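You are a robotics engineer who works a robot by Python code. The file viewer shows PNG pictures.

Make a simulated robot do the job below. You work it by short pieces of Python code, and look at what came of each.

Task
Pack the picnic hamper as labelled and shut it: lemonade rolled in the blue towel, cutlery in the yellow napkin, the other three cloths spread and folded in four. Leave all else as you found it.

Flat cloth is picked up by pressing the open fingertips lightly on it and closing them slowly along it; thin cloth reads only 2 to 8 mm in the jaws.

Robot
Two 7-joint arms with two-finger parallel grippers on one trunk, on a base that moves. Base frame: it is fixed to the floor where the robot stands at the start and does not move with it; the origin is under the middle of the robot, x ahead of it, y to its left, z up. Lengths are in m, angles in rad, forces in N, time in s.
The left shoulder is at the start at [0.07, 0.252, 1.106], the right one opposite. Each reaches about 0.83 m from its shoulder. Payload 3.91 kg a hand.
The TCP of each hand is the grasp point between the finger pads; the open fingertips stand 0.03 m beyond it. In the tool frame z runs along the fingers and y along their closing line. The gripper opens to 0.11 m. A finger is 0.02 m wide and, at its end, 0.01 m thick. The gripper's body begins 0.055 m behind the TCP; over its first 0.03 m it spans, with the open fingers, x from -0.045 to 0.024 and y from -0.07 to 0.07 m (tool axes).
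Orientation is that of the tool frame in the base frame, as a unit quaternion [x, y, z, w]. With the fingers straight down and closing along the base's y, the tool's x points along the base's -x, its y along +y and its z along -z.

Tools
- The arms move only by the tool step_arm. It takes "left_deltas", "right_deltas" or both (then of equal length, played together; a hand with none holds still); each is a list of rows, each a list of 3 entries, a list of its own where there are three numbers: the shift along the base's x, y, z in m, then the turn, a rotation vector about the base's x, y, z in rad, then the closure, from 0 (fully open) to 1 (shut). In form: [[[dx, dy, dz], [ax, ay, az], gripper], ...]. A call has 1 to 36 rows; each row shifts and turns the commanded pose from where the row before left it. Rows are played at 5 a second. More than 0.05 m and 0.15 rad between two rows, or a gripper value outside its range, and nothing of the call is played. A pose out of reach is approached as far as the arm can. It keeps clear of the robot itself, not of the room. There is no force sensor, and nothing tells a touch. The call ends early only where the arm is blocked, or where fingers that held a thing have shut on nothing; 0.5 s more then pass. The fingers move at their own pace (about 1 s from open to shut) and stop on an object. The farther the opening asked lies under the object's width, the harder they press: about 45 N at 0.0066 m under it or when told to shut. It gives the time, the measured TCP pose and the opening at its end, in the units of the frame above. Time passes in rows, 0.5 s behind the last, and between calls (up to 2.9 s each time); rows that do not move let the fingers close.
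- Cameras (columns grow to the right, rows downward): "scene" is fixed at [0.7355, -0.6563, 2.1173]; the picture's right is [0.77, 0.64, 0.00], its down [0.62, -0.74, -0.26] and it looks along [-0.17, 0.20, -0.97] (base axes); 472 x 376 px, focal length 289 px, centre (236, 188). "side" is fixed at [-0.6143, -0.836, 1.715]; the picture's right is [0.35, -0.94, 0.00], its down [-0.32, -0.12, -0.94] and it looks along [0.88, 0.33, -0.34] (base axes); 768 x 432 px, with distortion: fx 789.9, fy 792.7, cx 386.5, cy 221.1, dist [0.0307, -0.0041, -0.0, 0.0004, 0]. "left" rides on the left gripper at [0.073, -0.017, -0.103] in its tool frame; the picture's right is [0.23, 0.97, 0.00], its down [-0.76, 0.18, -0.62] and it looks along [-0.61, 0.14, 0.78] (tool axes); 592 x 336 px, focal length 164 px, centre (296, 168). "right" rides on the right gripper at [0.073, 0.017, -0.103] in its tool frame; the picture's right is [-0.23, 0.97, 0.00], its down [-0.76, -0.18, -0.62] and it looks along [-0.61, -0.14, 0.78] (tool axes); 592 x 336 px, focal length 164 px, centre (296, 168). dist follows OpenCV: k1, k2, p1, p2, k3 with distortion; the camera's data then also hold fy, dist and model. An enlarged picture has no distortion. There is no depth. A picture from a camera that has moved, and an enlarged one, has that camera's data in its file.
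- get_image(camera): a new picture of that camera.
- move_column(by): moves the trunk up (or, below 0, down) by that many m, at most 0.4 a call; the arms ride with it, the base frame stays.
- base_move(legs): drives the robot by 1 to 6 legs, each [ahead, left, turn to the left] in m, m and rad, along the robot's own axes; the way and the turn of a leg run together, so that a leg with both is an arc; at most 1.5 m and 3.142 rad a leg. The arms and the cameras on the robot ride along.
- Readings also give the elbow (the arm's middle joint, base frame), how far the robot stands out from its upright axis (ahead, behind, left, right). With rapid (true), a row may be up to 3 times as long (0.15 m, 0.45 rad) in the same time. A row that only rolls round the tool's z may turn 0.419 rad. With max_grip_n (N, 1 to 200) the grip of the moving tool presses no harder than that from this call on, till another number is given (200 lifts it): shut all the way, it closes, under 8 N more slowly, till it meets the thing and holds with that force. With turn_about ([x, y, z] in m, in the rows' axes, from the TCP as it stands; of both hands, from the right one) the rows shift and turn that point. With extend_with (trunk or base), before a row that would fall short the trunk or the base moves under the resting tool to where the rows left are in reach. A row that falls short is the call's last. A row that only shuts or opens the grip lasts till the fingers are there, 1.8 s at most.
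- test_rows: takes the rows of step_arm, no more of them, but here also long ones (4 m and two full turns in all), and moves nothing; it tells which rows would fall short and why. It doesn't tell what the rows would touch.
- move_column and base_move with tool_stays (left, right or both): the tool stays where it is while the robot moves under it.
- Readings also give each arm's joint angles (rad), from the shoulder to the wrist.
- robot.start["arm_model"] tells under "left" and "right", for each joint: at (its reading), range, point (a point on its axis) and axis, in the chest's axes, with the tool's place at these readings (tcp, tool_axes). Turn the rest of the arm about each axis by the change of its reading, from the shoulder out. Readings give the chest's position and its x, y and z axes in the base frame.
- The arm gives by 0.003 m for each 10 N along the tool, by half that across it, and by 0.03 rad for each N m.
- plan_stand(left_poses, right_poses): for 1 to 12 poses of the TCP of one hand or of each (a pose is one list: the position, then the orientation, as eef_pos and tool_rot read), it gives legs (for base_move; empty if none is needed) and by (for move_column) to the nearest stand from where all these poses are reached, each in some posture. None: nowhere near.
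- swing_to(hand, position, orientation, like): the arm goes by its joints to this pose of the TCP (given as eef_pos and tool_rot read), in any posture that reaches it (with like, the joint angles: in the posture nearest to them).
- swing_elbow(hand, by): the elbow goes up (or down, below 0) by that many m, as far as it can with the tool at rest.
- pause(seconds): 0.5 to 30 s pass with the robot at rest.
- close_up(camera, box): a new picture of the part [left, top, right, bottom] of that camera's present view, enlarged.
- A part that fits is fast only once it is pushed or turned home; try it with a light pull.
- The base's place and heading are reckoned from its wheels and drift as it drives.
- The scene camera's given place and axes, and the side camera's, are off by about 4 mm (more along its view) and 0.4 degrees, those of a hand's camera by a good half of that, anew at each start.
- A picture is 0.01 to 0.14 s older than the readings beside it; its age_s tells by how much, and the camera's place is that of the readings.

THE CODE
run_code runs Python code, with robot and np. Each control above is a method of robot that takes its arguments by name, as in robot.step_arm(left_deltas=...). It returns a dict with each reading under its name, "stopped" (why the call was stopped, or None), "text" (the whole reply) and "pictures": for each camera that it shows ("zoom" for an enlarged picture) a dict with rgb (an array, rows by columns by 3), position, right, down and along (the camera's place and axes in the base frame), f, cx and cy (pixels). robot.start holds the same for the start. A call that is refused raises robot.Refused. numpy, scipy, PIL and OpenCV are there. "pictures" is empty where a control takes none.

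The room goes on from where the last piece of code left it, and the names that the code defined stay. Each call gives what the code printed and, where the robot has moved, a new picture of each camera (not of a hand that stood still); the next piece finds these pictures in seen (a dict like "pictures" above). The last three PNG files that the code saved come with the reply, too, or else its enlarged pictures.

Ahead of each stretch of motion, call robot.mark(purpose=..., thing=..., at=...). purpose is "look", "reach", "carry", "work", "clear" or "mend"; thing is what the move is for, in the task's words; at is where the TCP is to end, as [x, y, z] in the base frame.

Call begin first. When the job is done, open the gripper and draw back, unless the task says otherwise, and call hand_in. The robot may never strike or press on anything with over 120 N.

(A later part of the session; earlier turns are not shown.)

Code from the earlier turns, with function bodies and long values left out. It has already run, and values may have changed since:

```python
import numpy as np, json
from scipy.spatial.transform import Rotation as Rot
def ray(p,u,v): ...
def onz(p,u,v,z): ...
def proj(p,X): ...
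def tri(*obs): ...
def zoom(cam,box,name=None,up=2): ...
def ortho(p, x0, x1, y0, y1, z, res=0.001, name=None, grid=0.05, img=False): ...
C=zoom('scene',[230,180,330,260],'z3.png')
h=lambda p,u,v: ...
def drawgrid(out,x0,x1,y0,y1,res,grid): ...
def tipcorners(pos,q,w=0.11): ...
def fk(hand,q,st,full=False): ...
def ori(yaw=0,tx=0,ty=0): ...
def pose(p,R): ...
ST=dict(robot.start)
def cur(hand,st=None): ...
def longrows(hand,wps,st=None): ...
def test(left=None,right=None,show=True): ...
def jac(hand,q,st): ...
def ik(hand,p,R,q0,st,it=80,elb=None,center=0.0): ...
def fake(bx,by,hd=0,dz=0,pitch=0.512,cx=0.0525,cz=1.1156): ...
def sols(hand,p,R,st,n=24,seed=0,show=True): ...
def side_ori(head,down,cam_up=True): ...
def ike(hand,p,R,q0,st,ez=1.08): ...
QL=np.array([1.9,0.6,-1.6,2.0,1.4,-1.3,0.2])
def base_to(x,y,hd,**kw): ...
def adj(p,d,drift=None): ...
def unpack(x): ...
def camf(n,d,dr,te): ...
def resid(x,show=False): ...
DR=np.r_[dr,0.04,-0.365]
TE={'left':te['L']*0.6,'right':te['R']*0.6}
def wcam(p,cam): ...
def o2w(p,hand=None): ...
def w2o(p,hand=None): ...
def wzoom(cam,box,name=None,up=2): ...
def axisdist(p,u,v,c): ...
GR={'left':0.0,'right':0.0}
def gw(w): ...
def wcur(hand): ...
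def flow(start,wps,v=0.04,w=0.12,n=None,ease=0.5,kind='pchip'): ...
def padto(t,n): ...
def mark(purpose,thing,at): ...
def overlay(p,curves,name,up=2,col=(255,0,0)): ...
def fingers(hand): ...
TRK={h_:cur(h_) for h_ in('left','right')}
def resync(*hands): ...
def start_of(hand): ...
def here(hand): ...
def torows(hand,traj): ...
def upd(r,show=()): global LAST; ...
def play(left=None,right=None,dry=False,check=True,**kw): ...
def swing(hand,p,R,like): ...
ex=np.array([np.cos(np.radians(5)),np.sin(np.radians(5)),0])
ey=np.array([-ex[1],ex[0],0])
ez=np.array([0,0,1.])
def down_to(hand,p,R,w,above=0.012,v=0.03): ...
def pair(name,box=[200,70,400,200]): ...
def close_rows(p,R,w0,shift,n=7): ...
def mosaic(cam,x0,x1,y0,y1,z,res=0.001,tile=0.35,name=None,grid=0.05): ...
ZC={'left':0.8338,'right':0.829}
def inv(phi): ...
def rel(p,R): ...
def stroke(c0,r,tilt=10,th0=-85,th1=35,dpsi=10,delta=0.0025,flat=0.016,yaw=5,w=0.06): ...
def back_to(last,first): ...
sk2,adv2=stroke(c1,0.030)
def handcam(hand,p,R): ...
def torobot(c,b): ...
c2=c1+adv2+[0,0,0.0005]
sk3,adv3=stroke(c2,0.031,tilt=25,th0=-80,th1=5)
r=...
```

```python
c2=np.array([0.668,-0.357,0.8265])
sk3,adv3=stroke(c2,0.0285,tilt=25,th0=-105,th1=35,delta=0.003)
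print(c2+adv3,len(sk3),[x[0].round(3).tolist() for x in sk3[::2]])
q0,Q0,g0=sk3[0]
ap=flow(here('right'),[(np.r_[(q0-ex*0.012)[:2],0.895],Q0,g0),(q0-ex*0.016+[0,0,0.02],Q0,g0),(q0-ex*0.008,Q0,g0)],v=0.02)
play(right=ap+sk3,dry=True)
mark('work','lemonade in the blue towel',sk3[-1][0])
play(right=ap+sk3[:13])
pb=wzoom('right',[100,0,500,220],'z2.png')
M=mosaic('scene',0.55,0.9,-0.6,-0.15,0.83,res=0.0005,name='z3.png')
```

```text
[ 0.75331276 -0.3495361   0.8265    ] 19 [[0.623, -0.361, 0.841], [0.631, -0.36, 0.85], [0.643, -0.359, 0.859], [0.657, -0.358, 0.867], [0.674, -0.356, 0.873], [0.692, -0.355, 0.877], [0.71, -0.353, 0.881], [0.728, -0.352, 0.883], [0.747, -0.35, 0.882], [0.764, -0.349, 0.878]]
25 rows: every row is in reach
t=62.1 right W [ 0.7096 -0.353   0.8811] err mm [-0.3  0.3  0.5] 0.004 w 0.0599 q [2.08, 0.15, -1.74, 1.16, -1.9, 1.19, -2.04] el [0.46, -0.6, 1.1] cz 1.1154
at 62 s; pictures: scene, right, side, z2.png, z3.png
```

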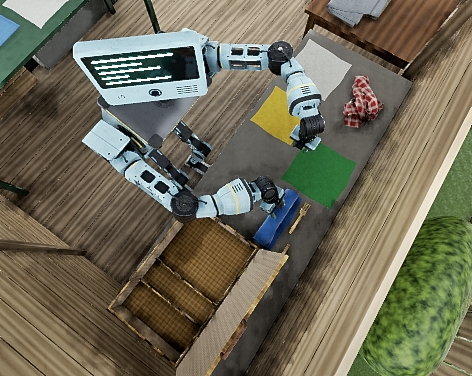

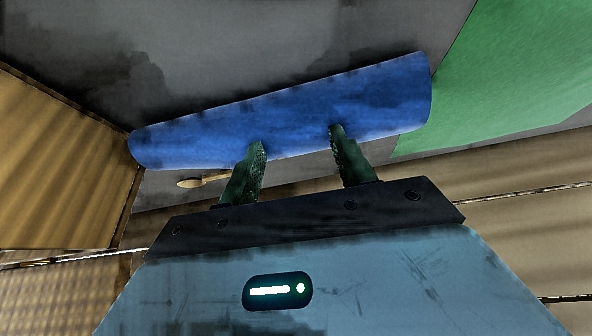

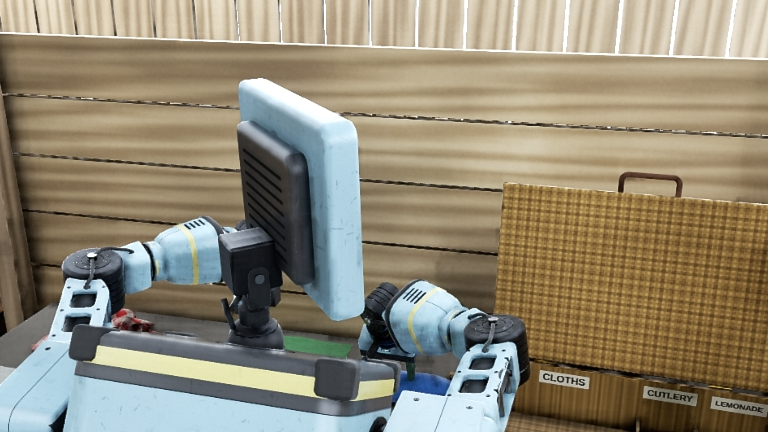

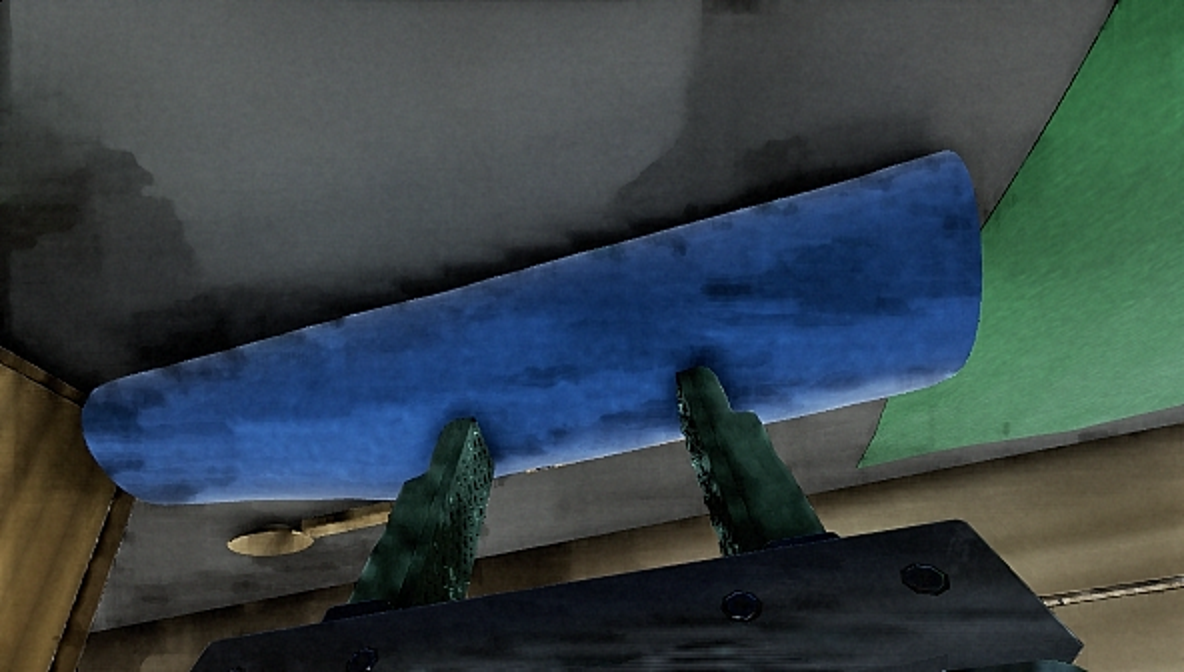

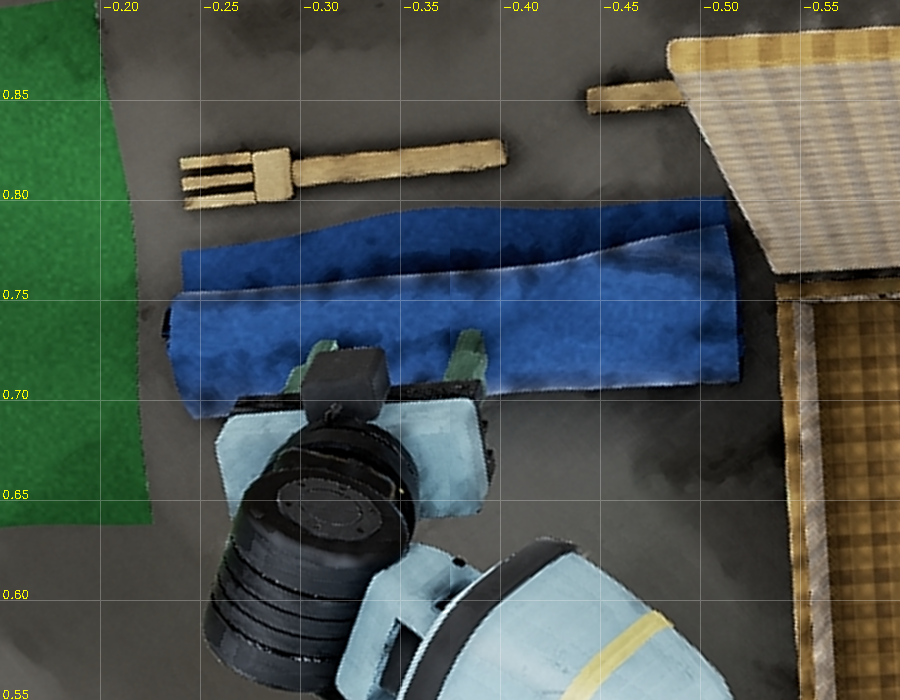

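```python
sk4,adv4=stroke(c2+ex*0.006,0.0285,tilt=25,th0=-105,th1=38,delta=0.003)
print(len(sk4),[x[0].round(3).tolist() for x in sk4[11:]])
t=sk4[13:]+[sk4[-1]]
p,R,g=sk4[-1]; t+=[(p+[0,0,0.01],R,g),(p+[-0.005,0,0.028],R,g),(p+[-0.015,0,0.045],R,g)]
play(right=t)
pb=wzoom('right',[100,0,500,220],'z2.png')
M=mosaic('scene',0.55,0.9,-0.6,-0.15,0.83,res=0.0005,name='z3.png')
pa=wzoom('left',[280,140,400,210],'z1.png')
```

```text
19 [[0.709, -0.353, 0.879], [0.718, -0.353, 0.881], [0.727, -0.352, 0.882], [0.736, -0.351, 0.883], [0.746, -0.35, 0.882], [0.755, -0.349, 0.881], [0.764, -0.349, 0.879], [0.773, -0.348, 0.877]]
t=64.5 right W [ 0.7581 -0.3477  0.921 ] err mm [-0.   0.1 -0.9] 0.003 w 0.0599 q [2.1, 0.02, -1.68, 0.8, -1.8, 1.2, -2.29] el [0.46, -0.56, 1.11] cz 1.1154
at 64 s; pictures: scene, right, side, z2.png, z3.png, z1.png
```

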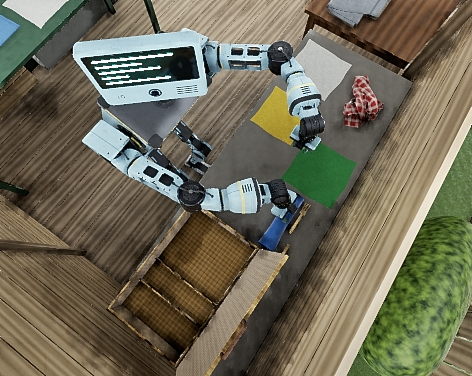

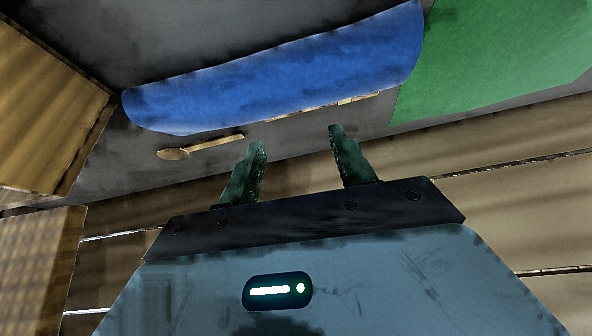

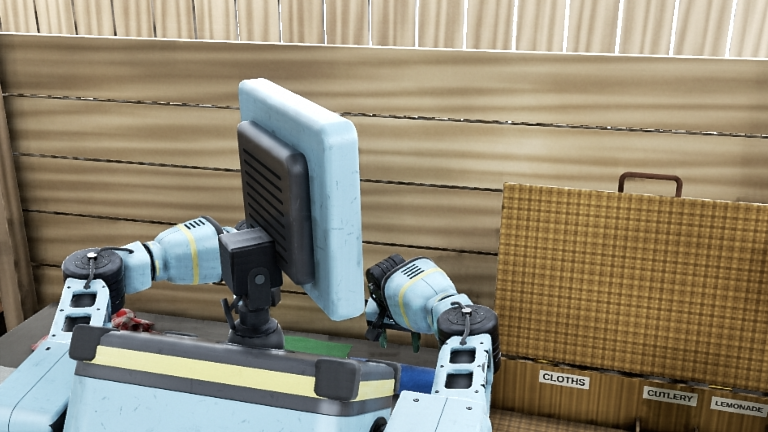

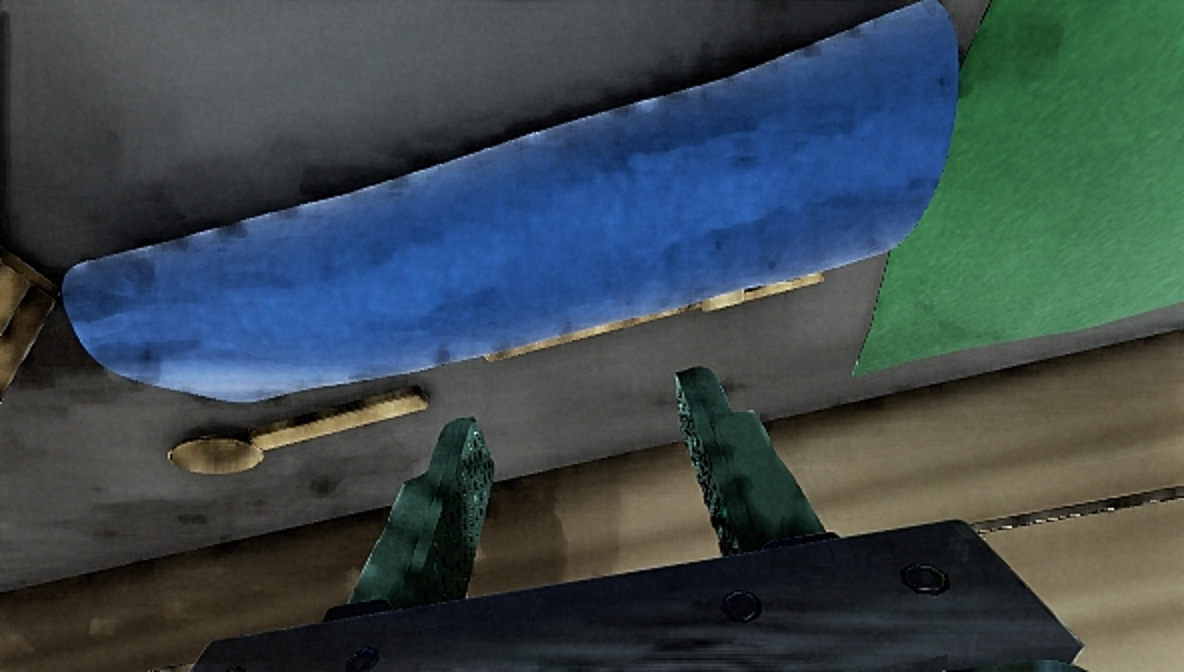

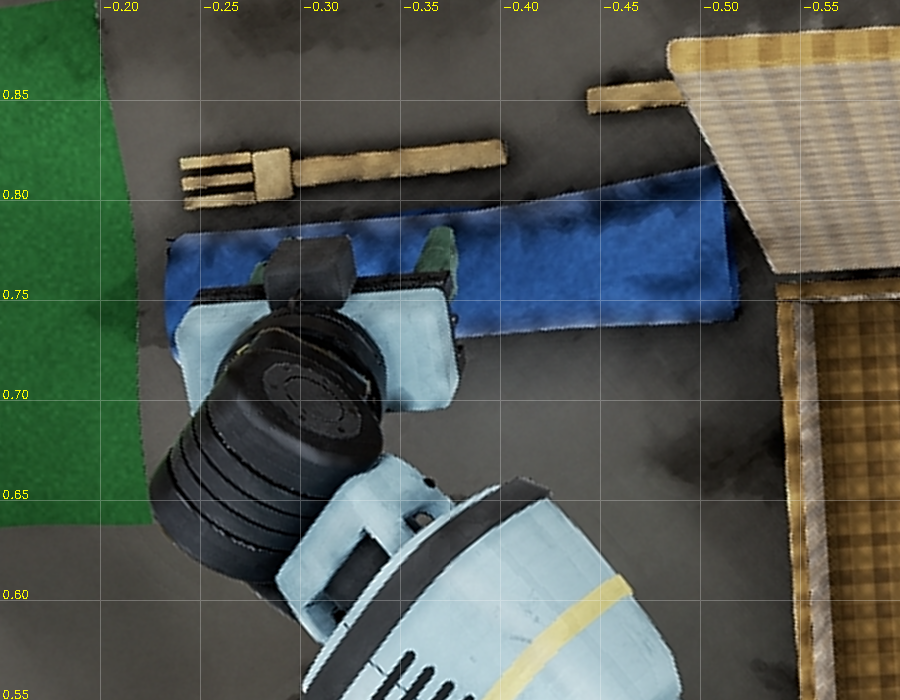

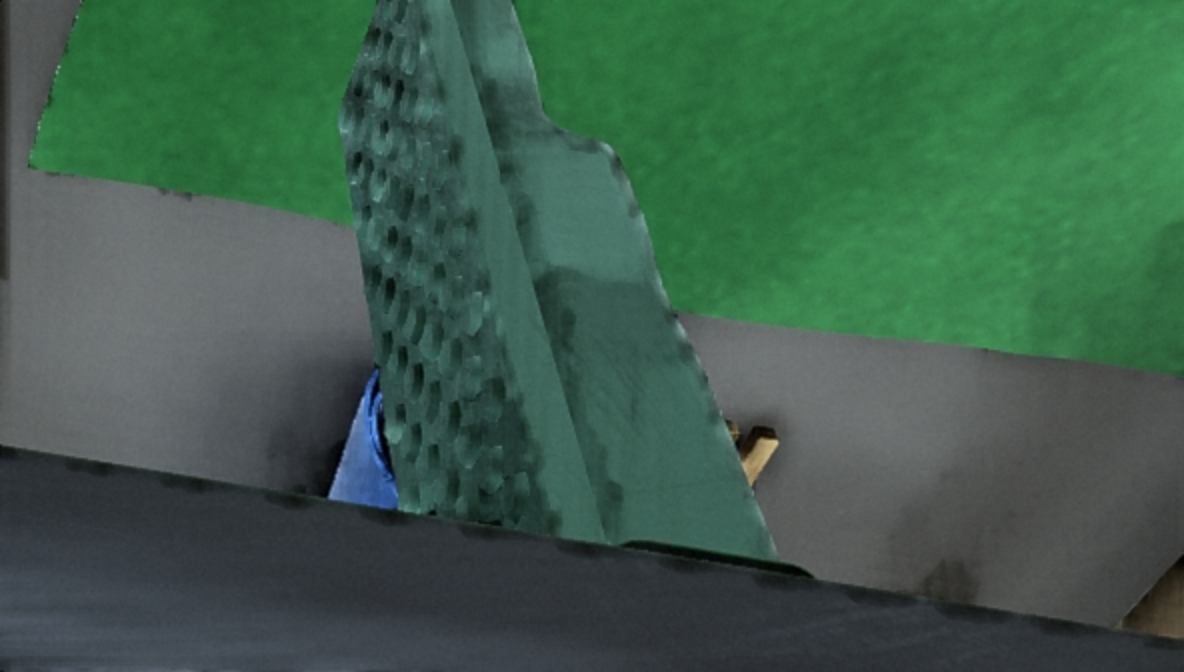

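```python
def oriT(yaw,fwd=0,side=0,head=5):
    "yaw in base; fwd>0: fingers point ahead (along head); side>0: fingers point to the left"
    H=Rot.from_euler('z',head,degrees=True)
    return H*Rot.from_euler('y',-fwd,degrees=True)*Rot.from_euler('x',side,degrees=True)*ori(yaw-head)
Rp=oriT(-85,15,10); zp=Rp.apply([0,0,1])
CR=np.array([0.7625,-0.358,0.8268]); Pp=CR-zp*(0.03-0.010)
hov=Pp-zp*0.055
t=flow(here('right'),[((here('right')[0]+hov)/2+[0,0,0.012],oriT(-40,20,5),gw(0.075)),(hov,Rp,gw(0.086))],v=0.03,w=0.14)
play(right=t+flow(t[-1],[(Pp,Rp,gw(0.086))],v=0.02),dry=True)
mark('reach','lemonade in the blue towel',Pp)
play(right=t)
pb=wzoom('right',[130,0,470,200])
a=np.linspace(0,2*np.pi,40)
overlay(pb,[CR+ey*k+0.03*(np.outer(np.cos(a),ex)+np.outer(np.sin(a),ez)) for k in(-0.03,0.0,0.04)]+fingers('right'),'z1.png')
```

```text
16 rows: every row is in reach
t=68.1 right W [ 0.7451 -0.373   0.8982] err mm [ 0.5 -0.4  0.1] 0.005 w 0.086 q [2.02, 0.13, -1.52, 0.83, -1.68, 1.24, -0.9] el [0.46, -0.59, 1.08] cz 1.1154
at 68 s; pictures: scene, right, side, z1.png
```

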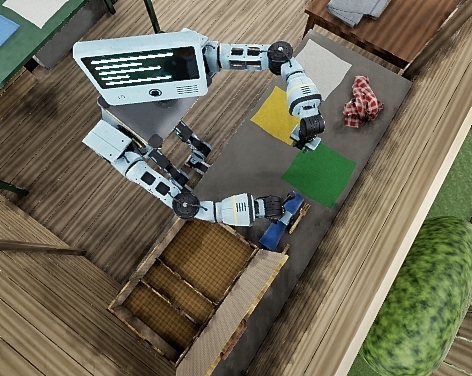

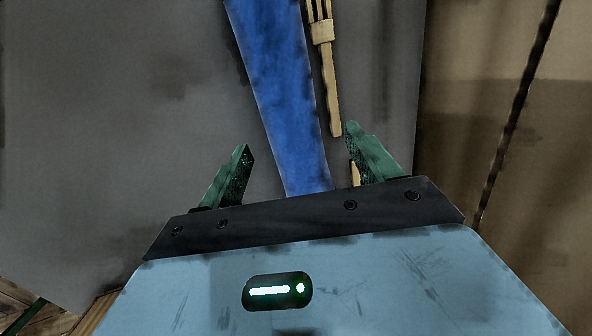

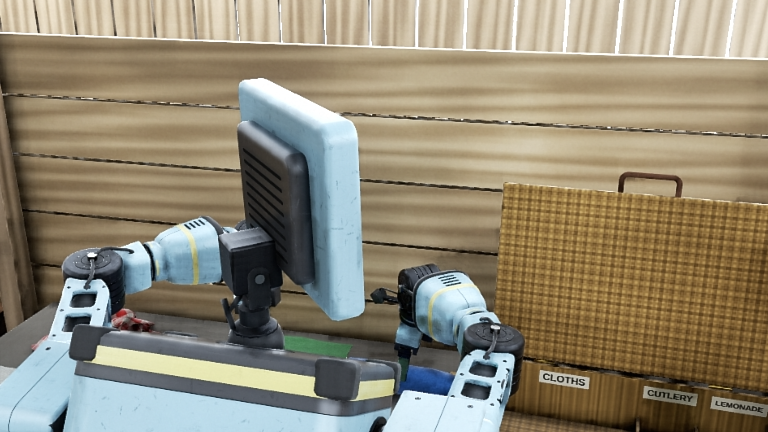

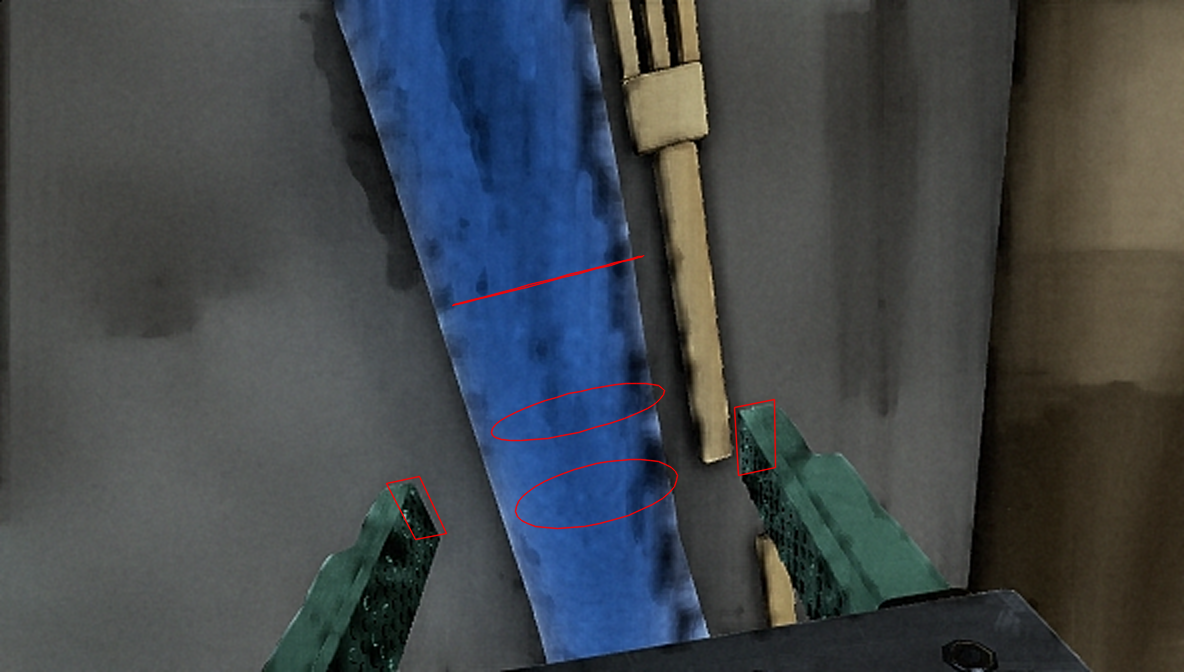

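```python
CR=np.array([0.7585,-0.358,0.8268]); Pp=CR-zp*(0.03-0.010)
t=flow(here('right'),[(Pp,Rp,gw(0.086))],v=0.018)
t+=[(Pp,Rp,gw(0.076)),(Pp+zp*0.001,Rp,gw(0.068)),(Pp+zp*0.003,Rp,gw(0.06)),(Pp+zp*0.003,Rp,1.0),(Pp+zp*0.003,Rp,1.0)]
play(right=t,max_grip_n=30)
pb=wzoom('right',[130,0,470,200],'z1.png')
```

```text
t=71.2 right W [ 0.7541 -0.361   0.843 ] err mm [-0.4  0.3  0.1] 0.006 w 0.0583 q [1.93, 0.02, -1.53, 0.62, -1.69, 1.15, -1.0] el [0.46, -0.56, 1.06] cz 1.1154
at 71 s; pictures: scene, right, side, z1.png
```

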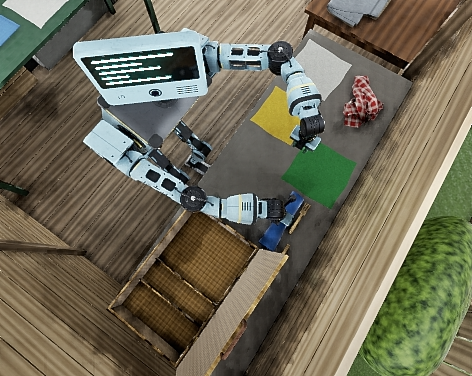

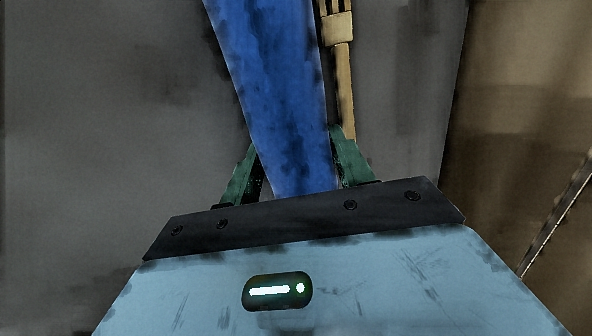

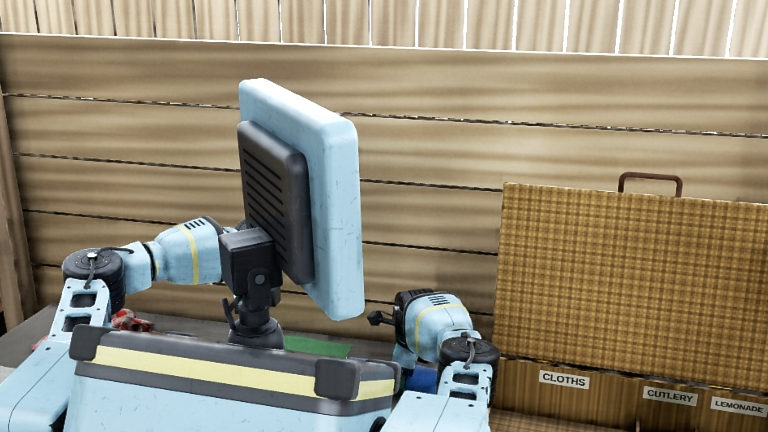

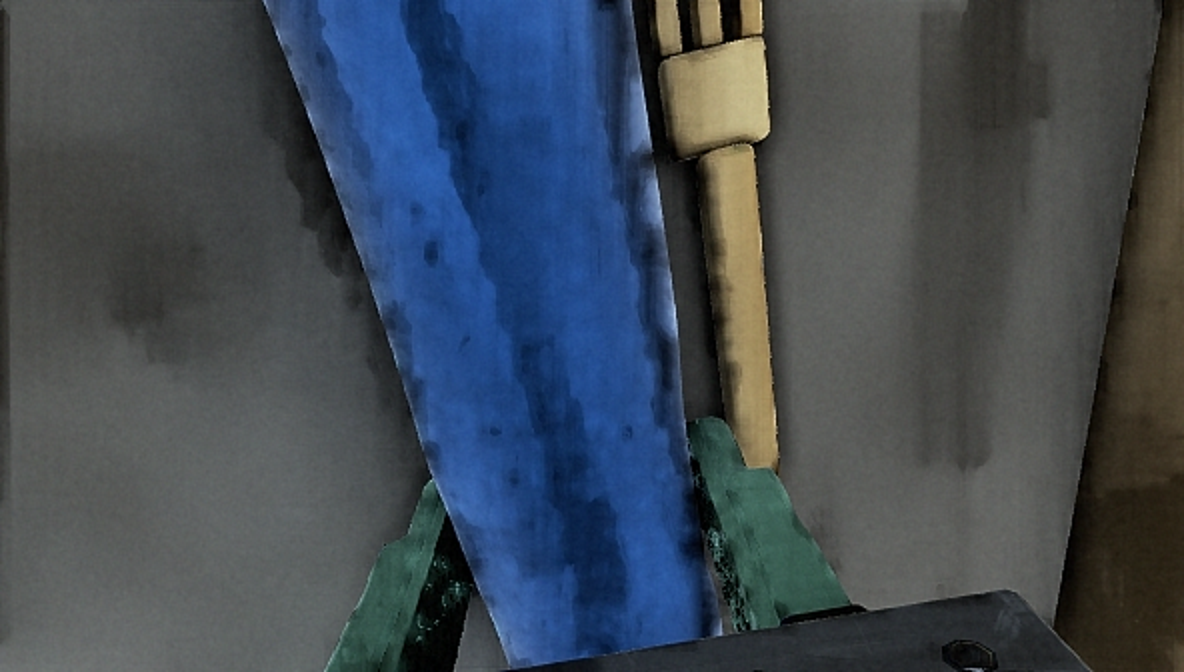

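```python
HH=3.45; ux=np.array([np.cos(np.radians(HH)),np.sin(np.radians(HH)),0]); uy=np.array([-ux[1],ux[0],0]); H0=np.array([0.4192,-0.5673,0])
def hp(a_,b_,z): return H0+ux*a_-uy*b_+[0,0,z]
off=Rp.inv().apply((Pp+zp*0.003)-CR)    # TCP from roll centre, tool axes
def rollpose(c,yaw,spin):
    "roll centre c; yaw from pick (deg); spin forward about its axis (deg)"
    R=Rot.from_euler('z',yaw,degrees=True)*Rot.from_rotvec(ey*np.radians(spin))*Rp
    return (np.array(c)+R.apply(off),R,1.0)
CF=hp(0.146,0.458,0.836); YF=90+HH-5
Wl=[rollpose(CR+[-0.006,0,0.03],0,0),rollpose(CR+[-0.06,0.0,0.12],0,8)]
Wc=[rollpose([0.60,-0.43,1.025],15,15),rollpose([0.57,-0.68,1.035],65,22),rollpose(CF+uy*0.05+[-0.01,0,0.18],YF,28)]
Wd=[rollpose(CF+uy*0.038+[0,0,0.06],YF,30),rollpose(CF+uy*0.018+[0,0,0.025],YF,30),rollpose(CF,YF,30)]
r=test(right=[(w2o(p,'right'),R,g) for p,R,g in Wl+Wc+Wd])
mark('carry','lemonade in the blue towel',Wd[-1][0])
play(right=flow(here('right'),Wl,v=0.025))
pb=wzoom('right',[130,0,470,200],'z1.png'); pa=wzoom('left',[200,110,420,220],'z2.png'); ps=wzoom('side',[350,300,550,420],'z3.png',1)
```

```text
right hand would fall short: row 5, 6, 7, 8 (row 5: joint 7 at its end (1 is at the shoulder); short by 0.043 m and 0.07 rad; another posture of the arm reaches the last pose; with extend_with the robot looks for a place from which the rows are in reach)
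t=72.9 right W [ 0.6967 -0.3617  0.9633] err mm [-0.  -0.6 -0.1] 0.005 w 0.0583 q [2.11, 0.16, -1.46, 0.97, -1.58, 1.46, -0.78] el [0.46, -0.6, 1.12] cz 1.1153
at 74 s; pictures: scene, right, side, z1.png, z2.png, z3.png
```

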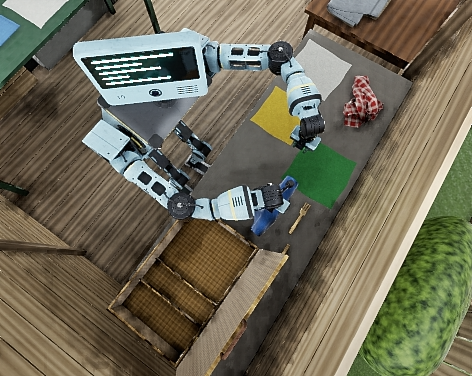

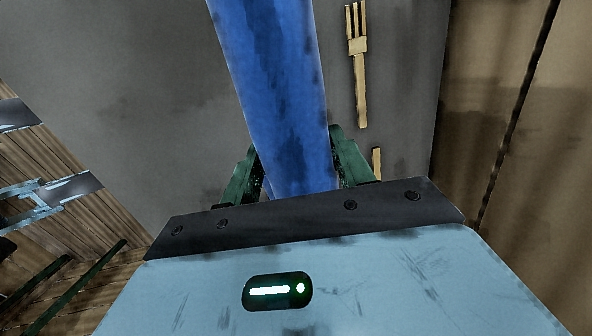

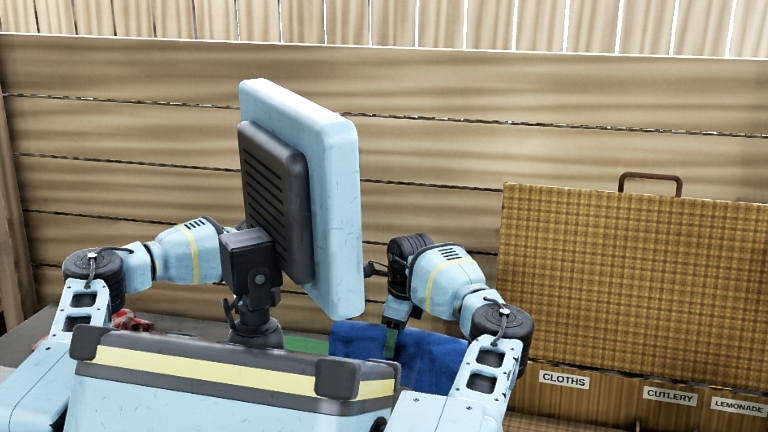

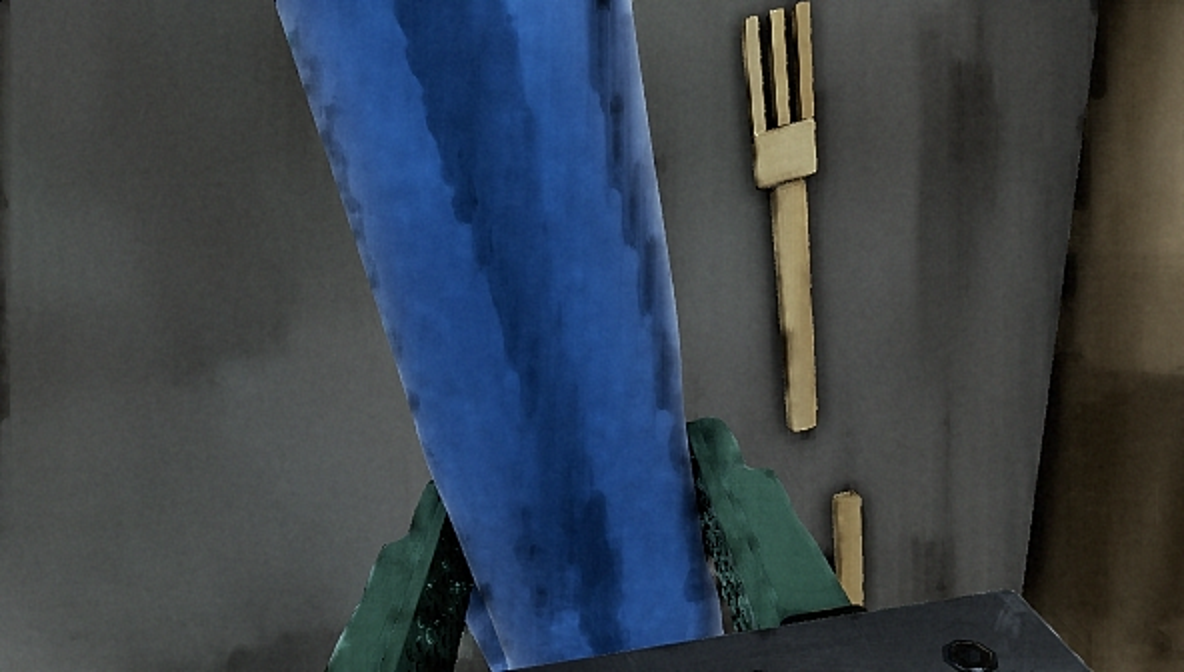

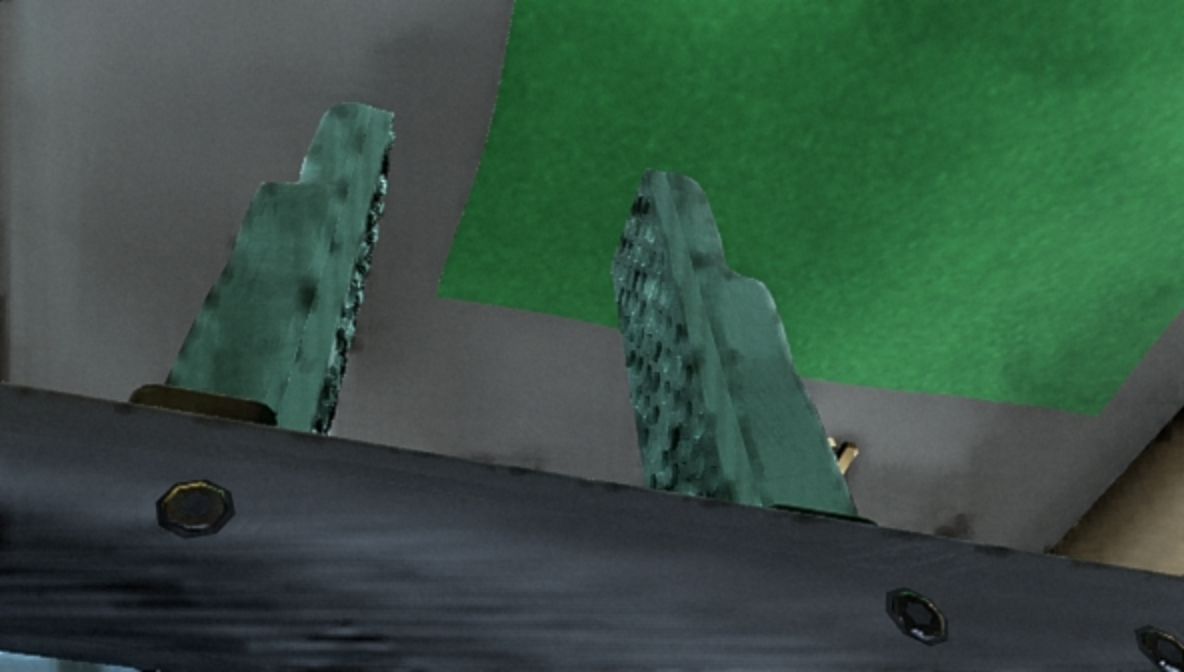

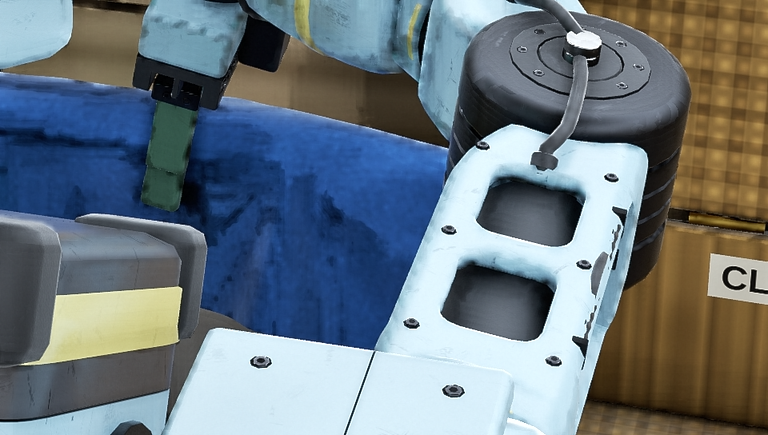

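```python
for b in [(0.19,-0.48,0.09),(0.19,-0.53,0.06),(0.19,-0.52,0.0),(0.16,-0.55,0.06)]:
    st=fake(*b); print(b)
    for n,(p,R,g) in (('above',Wc[-1]),('down',Wd[-1])):
        for ez_ in (1.12,1.2):
            q,e,pts=ike('right',p,R,[2.1,0.8,-1.6,1.5,-1.6,1.4,-2.5],st,ez_); print('  ',n,q.round(2),round(e,4),pts[3].round(2))
    for n,p,R in (('spoon',[0.86,-0.465,0.835],oriT(-85,5,-25)),('fork',[0.82,-0.32,0.833],oriT(-85,0,-10))):
        q,e,pts=ike('left',np.array(p),R,QL,st,1.1); print('  ',n,q.round(2),round(e,4),pts[3].round(2),pts[5].round(2))
```

```text
(0.19, -0.48, 0.09)
   above [ 2.97  1.49 -2.21  1.97 -1.53  2.01 -2.66] 0.0266 [ 0.36 -1.05  1.13]
   above [ 2.97  1.49 -2.21  1.97 -1.53  2.01 -2.66] 0.0266 [ 0.36 -1.05  1.13]
   down [ 0.39  1.64 -0.15  1.9  -1.77  1.54 -2.73] 0.0 [ 0.34 -1.05  1.12]
   down [ 0.17  1.92 -0.17  1.9  -1.58  1.24 -2.7 ] 0.0 [ 0.38 -1.03  1.2 ]
   spoon [ 2.13 -0.17 -2.42  0.58  2.76 -0.92 -1.23] 0.0 [ 0.57 -0.27  1.1 ] [ 0.84 -0.39  1.01]
   fork [ 2.1   0.26 -1.92  1.01  1.91 -1.18 -0.9 ] 0.0 [ 0.56 -0.14  1.1 ] [ 0.82 -0.29  1.02]
(0.19, -0.53, 0.06)
   above [ 2.89  1.38 -2.11  2.06 -1.4   2.01 -2.49] 0.0001 [ 0.37 -1.09  1.16]
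   above [ 2.97  1.37 -2.2   2.06 -1.39  1.99 -2.49] 0.0001 [ 0.36 -1.09  1.16]
   down [ 2.59  1.43 -2.35  1.98 -1.75  1.57 -2.57] 0.0 [ 0.36 -1.1   1.12]
   down [ 2.77  1.4  -2.57  1.98 -1.73  1.53 -2.56] 0.0002 [ 0.37 -1.1   1.13]
   spoon [ 2.11  0.09 -2.09  0.81  2.33 -0.91 -1.1 ] 0.0 [ 0.58 -0.25  1.1 ] [ 0.84 -0.39  1.01]
   fork [ 2.09  0.42 -1.9   1.09  1.88 -1.19 -0.94] 0.0 [ 0.55 -0.15  1.1 ] [ 0.82 -0.29  1.02]
(0.19, -0.52, 0.0)
   above [ 2.64  1.31 -1.87  2.   -1.43  2.01 -2.52] 0.0001 [ 0.36 -1.09  1.16]
   above [ 2.97  1.26 -2.26  2.   -1.37  1.9  -2.54] 0.0 [ 0.35 -1.08  1.19]
   down [ 2.39  1.35 -2.15  1.92 -1.74  1.57 -2.6 ] 0.0 [ 0.36 -1.09  1.12]
   down [ 2.72  1.26 -2.57  1.92 -1.66  1.43 -2.58] 0.0001 [ 0.37 -1.08  1.16]
   spoon [ 2.1   0.21 -2.01  0.94  2.19 -0.89 -0.99] 0.0 [ 0.59 -0.23  1.1 ] [ 0.84 -0.39  1.01]
   fork [ 2.09  0.51 -1.88  1.19  1.83 -1.18 -0.87] 0.0 [ 0.56 -0.13  1.1 ] [ 0.82 -0.29  1.02]
(0.16, -0.55, 0.06)
   above [ 2.61  1.29 -1.85  1.98 -1.41  2.01 -2.45] 0.0001 [ 0.37 -1.1   1.16]
   above [ 2.97  1.23 -2.27  1.98 -1.35  1.88 -2.48] 0.0 [ 0.36 -1.1   1.2 ]
   down [ 2.37  1.33 -2.13  1.91 -1.72  1.57 -2.54] 0.0 [ 0.37 -1.11  1.12]
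   down [ 2.71  1.23 -2.57  1.91 -1.63  1.43 -2.53] 0.0001 [ 0.38 -1.1   1.16]
   spoon [ 2.09 -0.07 -2.47  0.44  2.86 -1.03 -1.39] 0.0001 [ 0.55 -0.32  1.09] [ 0.84 -0.39  1.01]
   fork [ 2.1   0.33 -1.99  0.85  2.03 -1.2  -1.13] 0.0 [ 0.53 -0.19  1.1 ] [ 0.82 -0.29  1.02]
at 74 s; pictures: none, as the robot has not moved
```

```python
def rollpose(c,yaw,spin,pitch=0):
    R=Rot.from_euler('z',yaw,degrees=True)*Rot.from_rotvec(ex*np.radians(-pitch))*Rot.from_rotvec(ey*np.radians(spin))*Rp
    return (np.array(c)+R.apply(off),R,1.0)
print(rollpose([0,0,0],90,15,20)[1].apply([0,0,1]).round(2))
t=flow(here('right'),[rollpose([0.62,-0.42,1.02],10,12,5),rollpose([0.50,-0.62,1.04],45,18,12)],v=0.04)
play(right=t)
def base_w(x,y,hd,**kw):
    p=w2o([x,y,0]); b0=np.array(ST['robot x, y, heading']); r=base_to(p[0],p[1],hd-DR[2],**kw)
    b1=np.array(ST['robot x, y, heading']); c=o2w([b1[0],b1[1],0]); DR[:2]=c[:2]-b1[:2]; DR[3:5]=b1[:2]; resync(); return r
base_w(0.17,-0.53,-0.06)
print(wcur('left')[0],wcur('right')[0],ST['right_elbow'])
```

```text
[ 0.17  0.02 -0.98]
t=76.3 right W [ 0.4995 -0.6193  1.0562] err mm [-0.7 -0.4 -0.7] 0.007 w 0.0583 q [2.4, 0.99, -1.52, 1.99, -1.3, 1.84, -1.31] el [0.35, -0.85, 1.17] cz 1.1154
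base [0.1662, -0.5129, -0.062] out [0.67, 0.3, 0.48, 0.58] chest [0.2174, -0.5184, 1.1153] t 84.5
[ 0.79236351 -0.34174869  0.96934674] [ 0.5851723  -0.83605692  1.05654382] [0.398, -1.0441, 1.171]
at 84 s; pictures: scene, right, left, side
```

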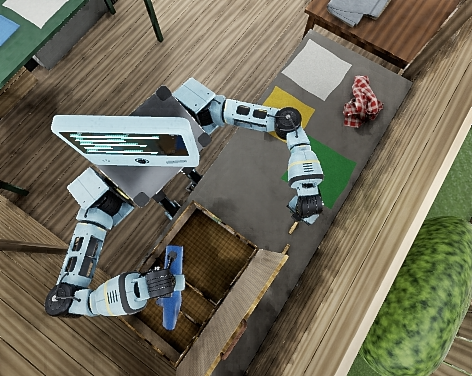

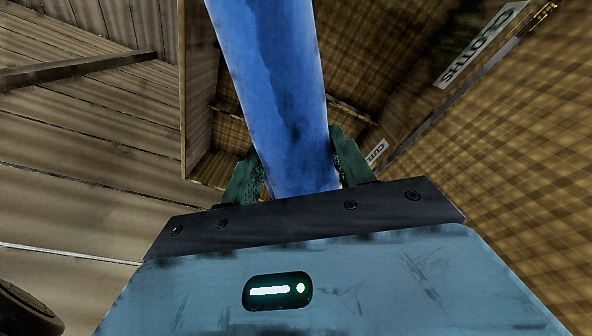

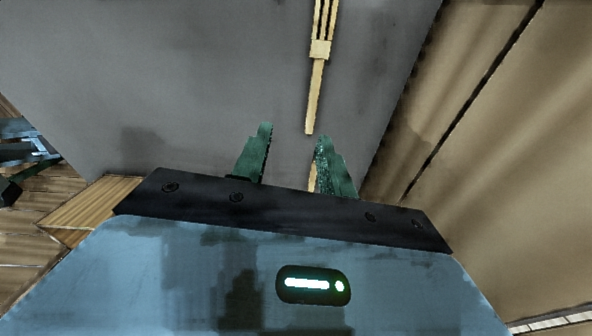

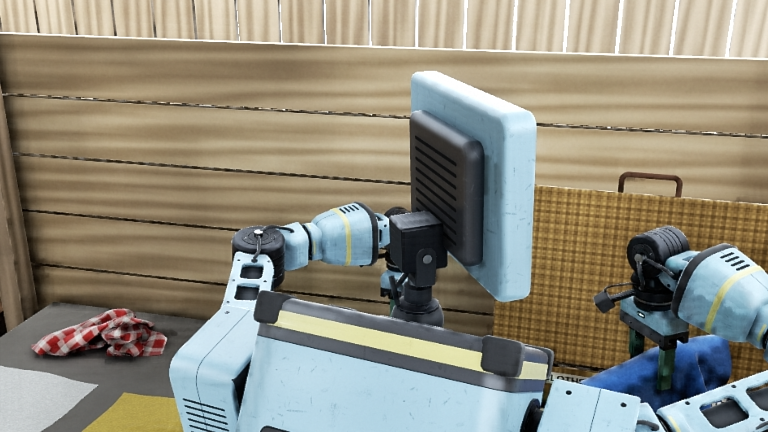

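```python
Mr=mosaic('right',0.38,0.85,-1.15,-0.55,0.927,res=0.0007,name='z1.png',tile=0.25)
Ms=mosaic('scene',0.38,0.85,-1.15,-0.55,0.927,res=0.0007,name='z2.png')
Ml=mosaic('left',0.72,0.92,-0.55,-0.2,0.811,res=0.0005,name='z3.png',tile=0.2,grid=0.02)
for u,v in [(717,212),(757,236),(563,505)]: print(onz(wcam(C,'scene'),u/2,v/2,0.811).round(4))
print(onz(wcam(C,'scene'),550/2,605/2,0.811).round(4))
```

```text
[ 0.7979 -0.2363  0.811 ]
[ 0.82   -0.2336  0.811 ]
[ 0.8253 -0.3984  0.811 ]
[ 0.8487 -0.4398  0.811 ]
at 84 s; pictures: z1.png, z2.png, z3.png
```

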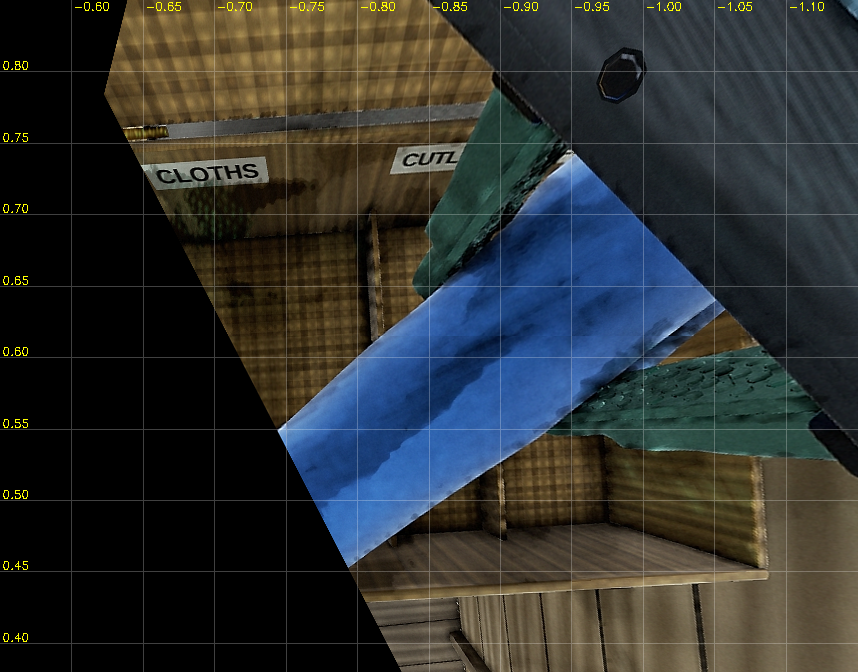

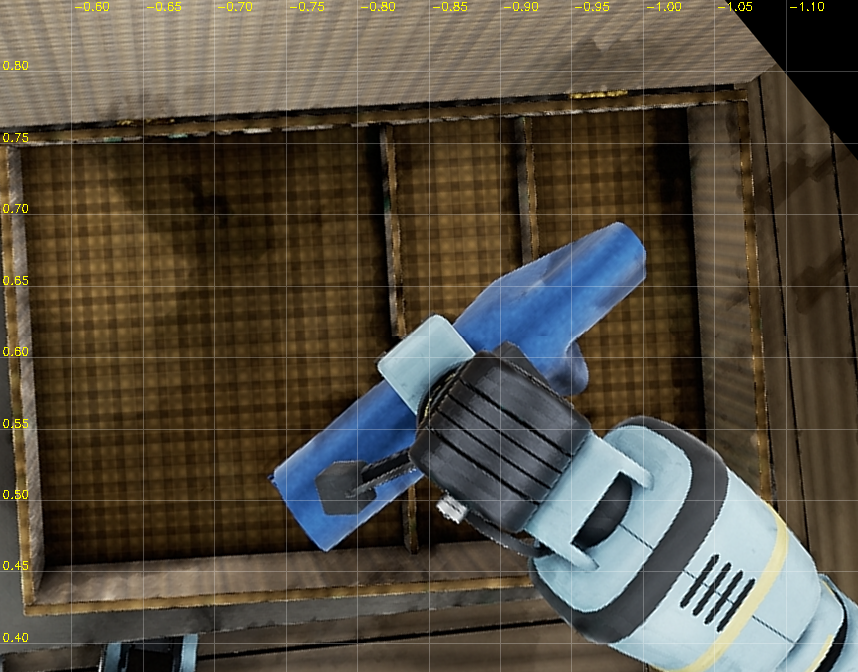

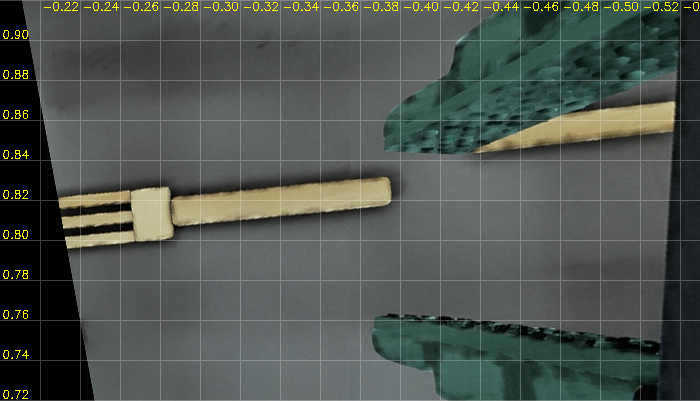

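```python
TE['right']=TE['right']+[0.005,0,0.004]; DR[0]+=0.001; DR[1]-=0.004; ZC['right']=0.833
CF=hp(0.149,0.458,0.839)
A1=rollpose(CF+uy*0.045+[-0.005,0,0.165],YF,26,10)
Wd=[rollpose(CF+uy*0.04+[0,0,0.11],YF,30,0),rollpose(CF+uy*0.036+[0,0,0.06],YF,30),rollpose(CF+uy*0.018+[0,0,0.025],YF,30),rollpose(CF,YF,30)]
r=test(right=[(w2o(p,'right'),R,g) for p,R,g in [A1]+Wd])
t=flow(here('right'),[A1],v=0.03,w=0.12)
if 'every' in r['text']:
    play(right=t)
    Mr=mosaic('right',0.38,0.85,-1.15,-0.8,0.927,res=0.0006,name='z1.png',tile=0.25)
    Ms=mosaic('scene',0.38,0.85,-1.15,-0.8,1.0,res=0.0006,name='z2.png')
    ps=wzoom('side',[560,280,768,432],'z3.png',1)
```

```text
every row is in reach
t=87.2 right W [ 0.5874 -0.9672  1.0211] err mm [-0.2  0.2  0.4] 0.005 w 0.0583 q [2.32, 1.24, -1.54, 1.97, -1.56, 1.87, -2.52] el [0.33, -1.08, 1.14] cz 1.1156
at 88 s; pictures: scene, right, side, z1.png, z2.png, z3.png
```

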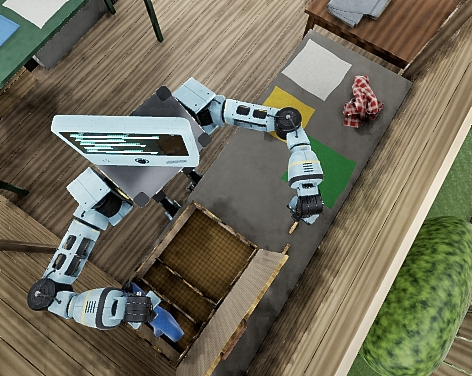

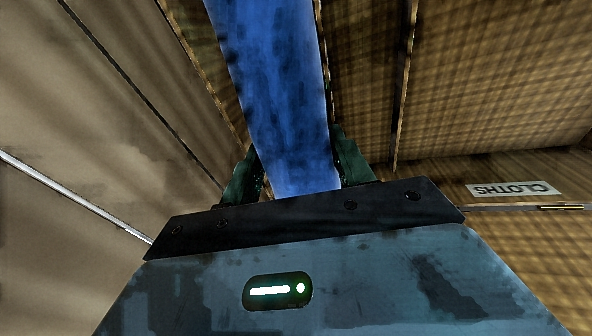

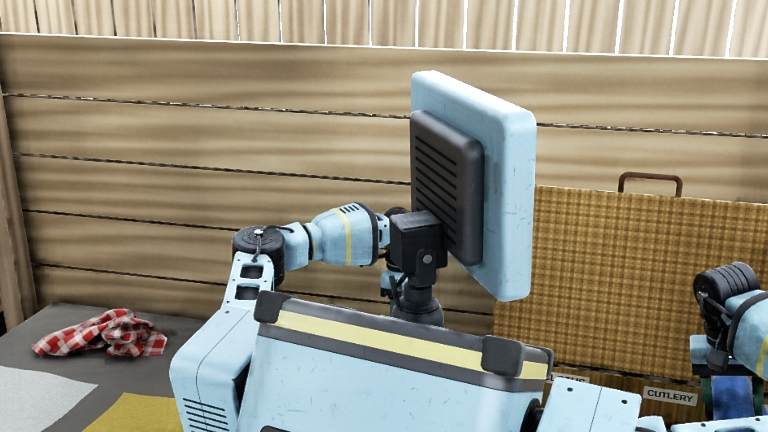

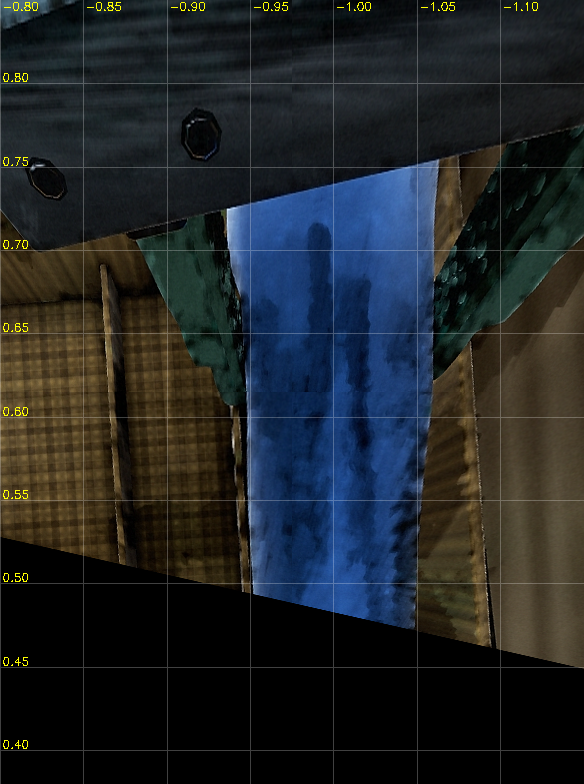

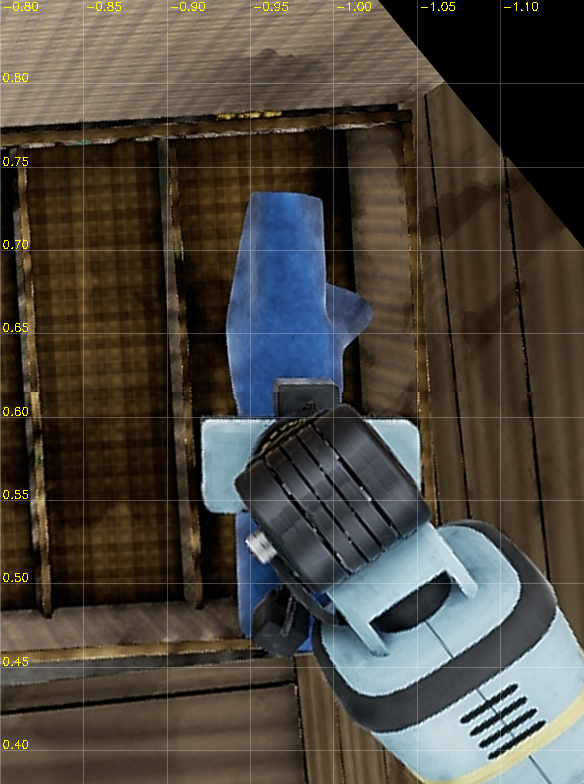

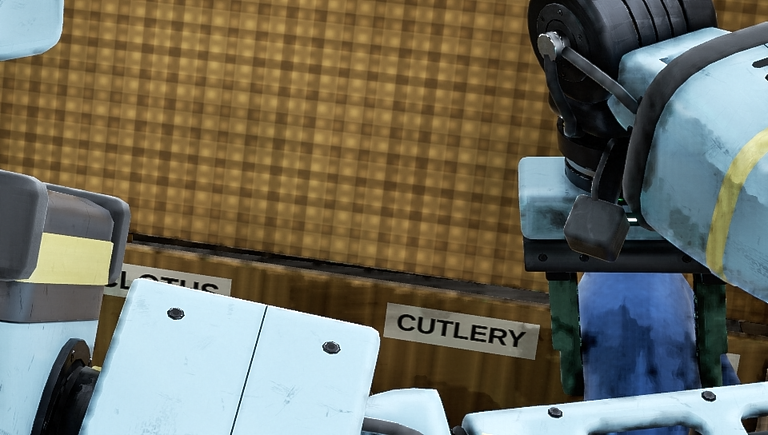

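```python
CF=hp(0.161,0.458,0.839)
Wd=[rollpose(CF+uy*0.04+[0,0,0.125],YF,30,0),rollpose(CF+uy*0.036+[0,0,0.06],YF,30),rollpose(CF+uy*0.018+[0,0,0.025],YF,30),rollpose(CF+uy*0.008+[0,0,0.012],YF,30)]
t=flow(here('right'),Wd,v=0.018,w=0.08)
play(right=t)
Ms=mosaic('scene',0.38,0.85,-1.15,-0.8,0.85,res=0.0006,name='z2.png')
pb=wzoom('right',[100,0,500,220],'z1.png')
```

```text
t=89.9 right W [ 0.609  -1.0014  0.8677] err mm [-0.6  0.9  0.6] 0.005 w 0.0583 q [2.12, 1.14, -1.8, 1.77, -1.74, 1.66, -2.6] el [0.36, -1.07, 1.1] cz 1.115
at 90 s; pictures: scene, right, side, z2.png, z1.png
```

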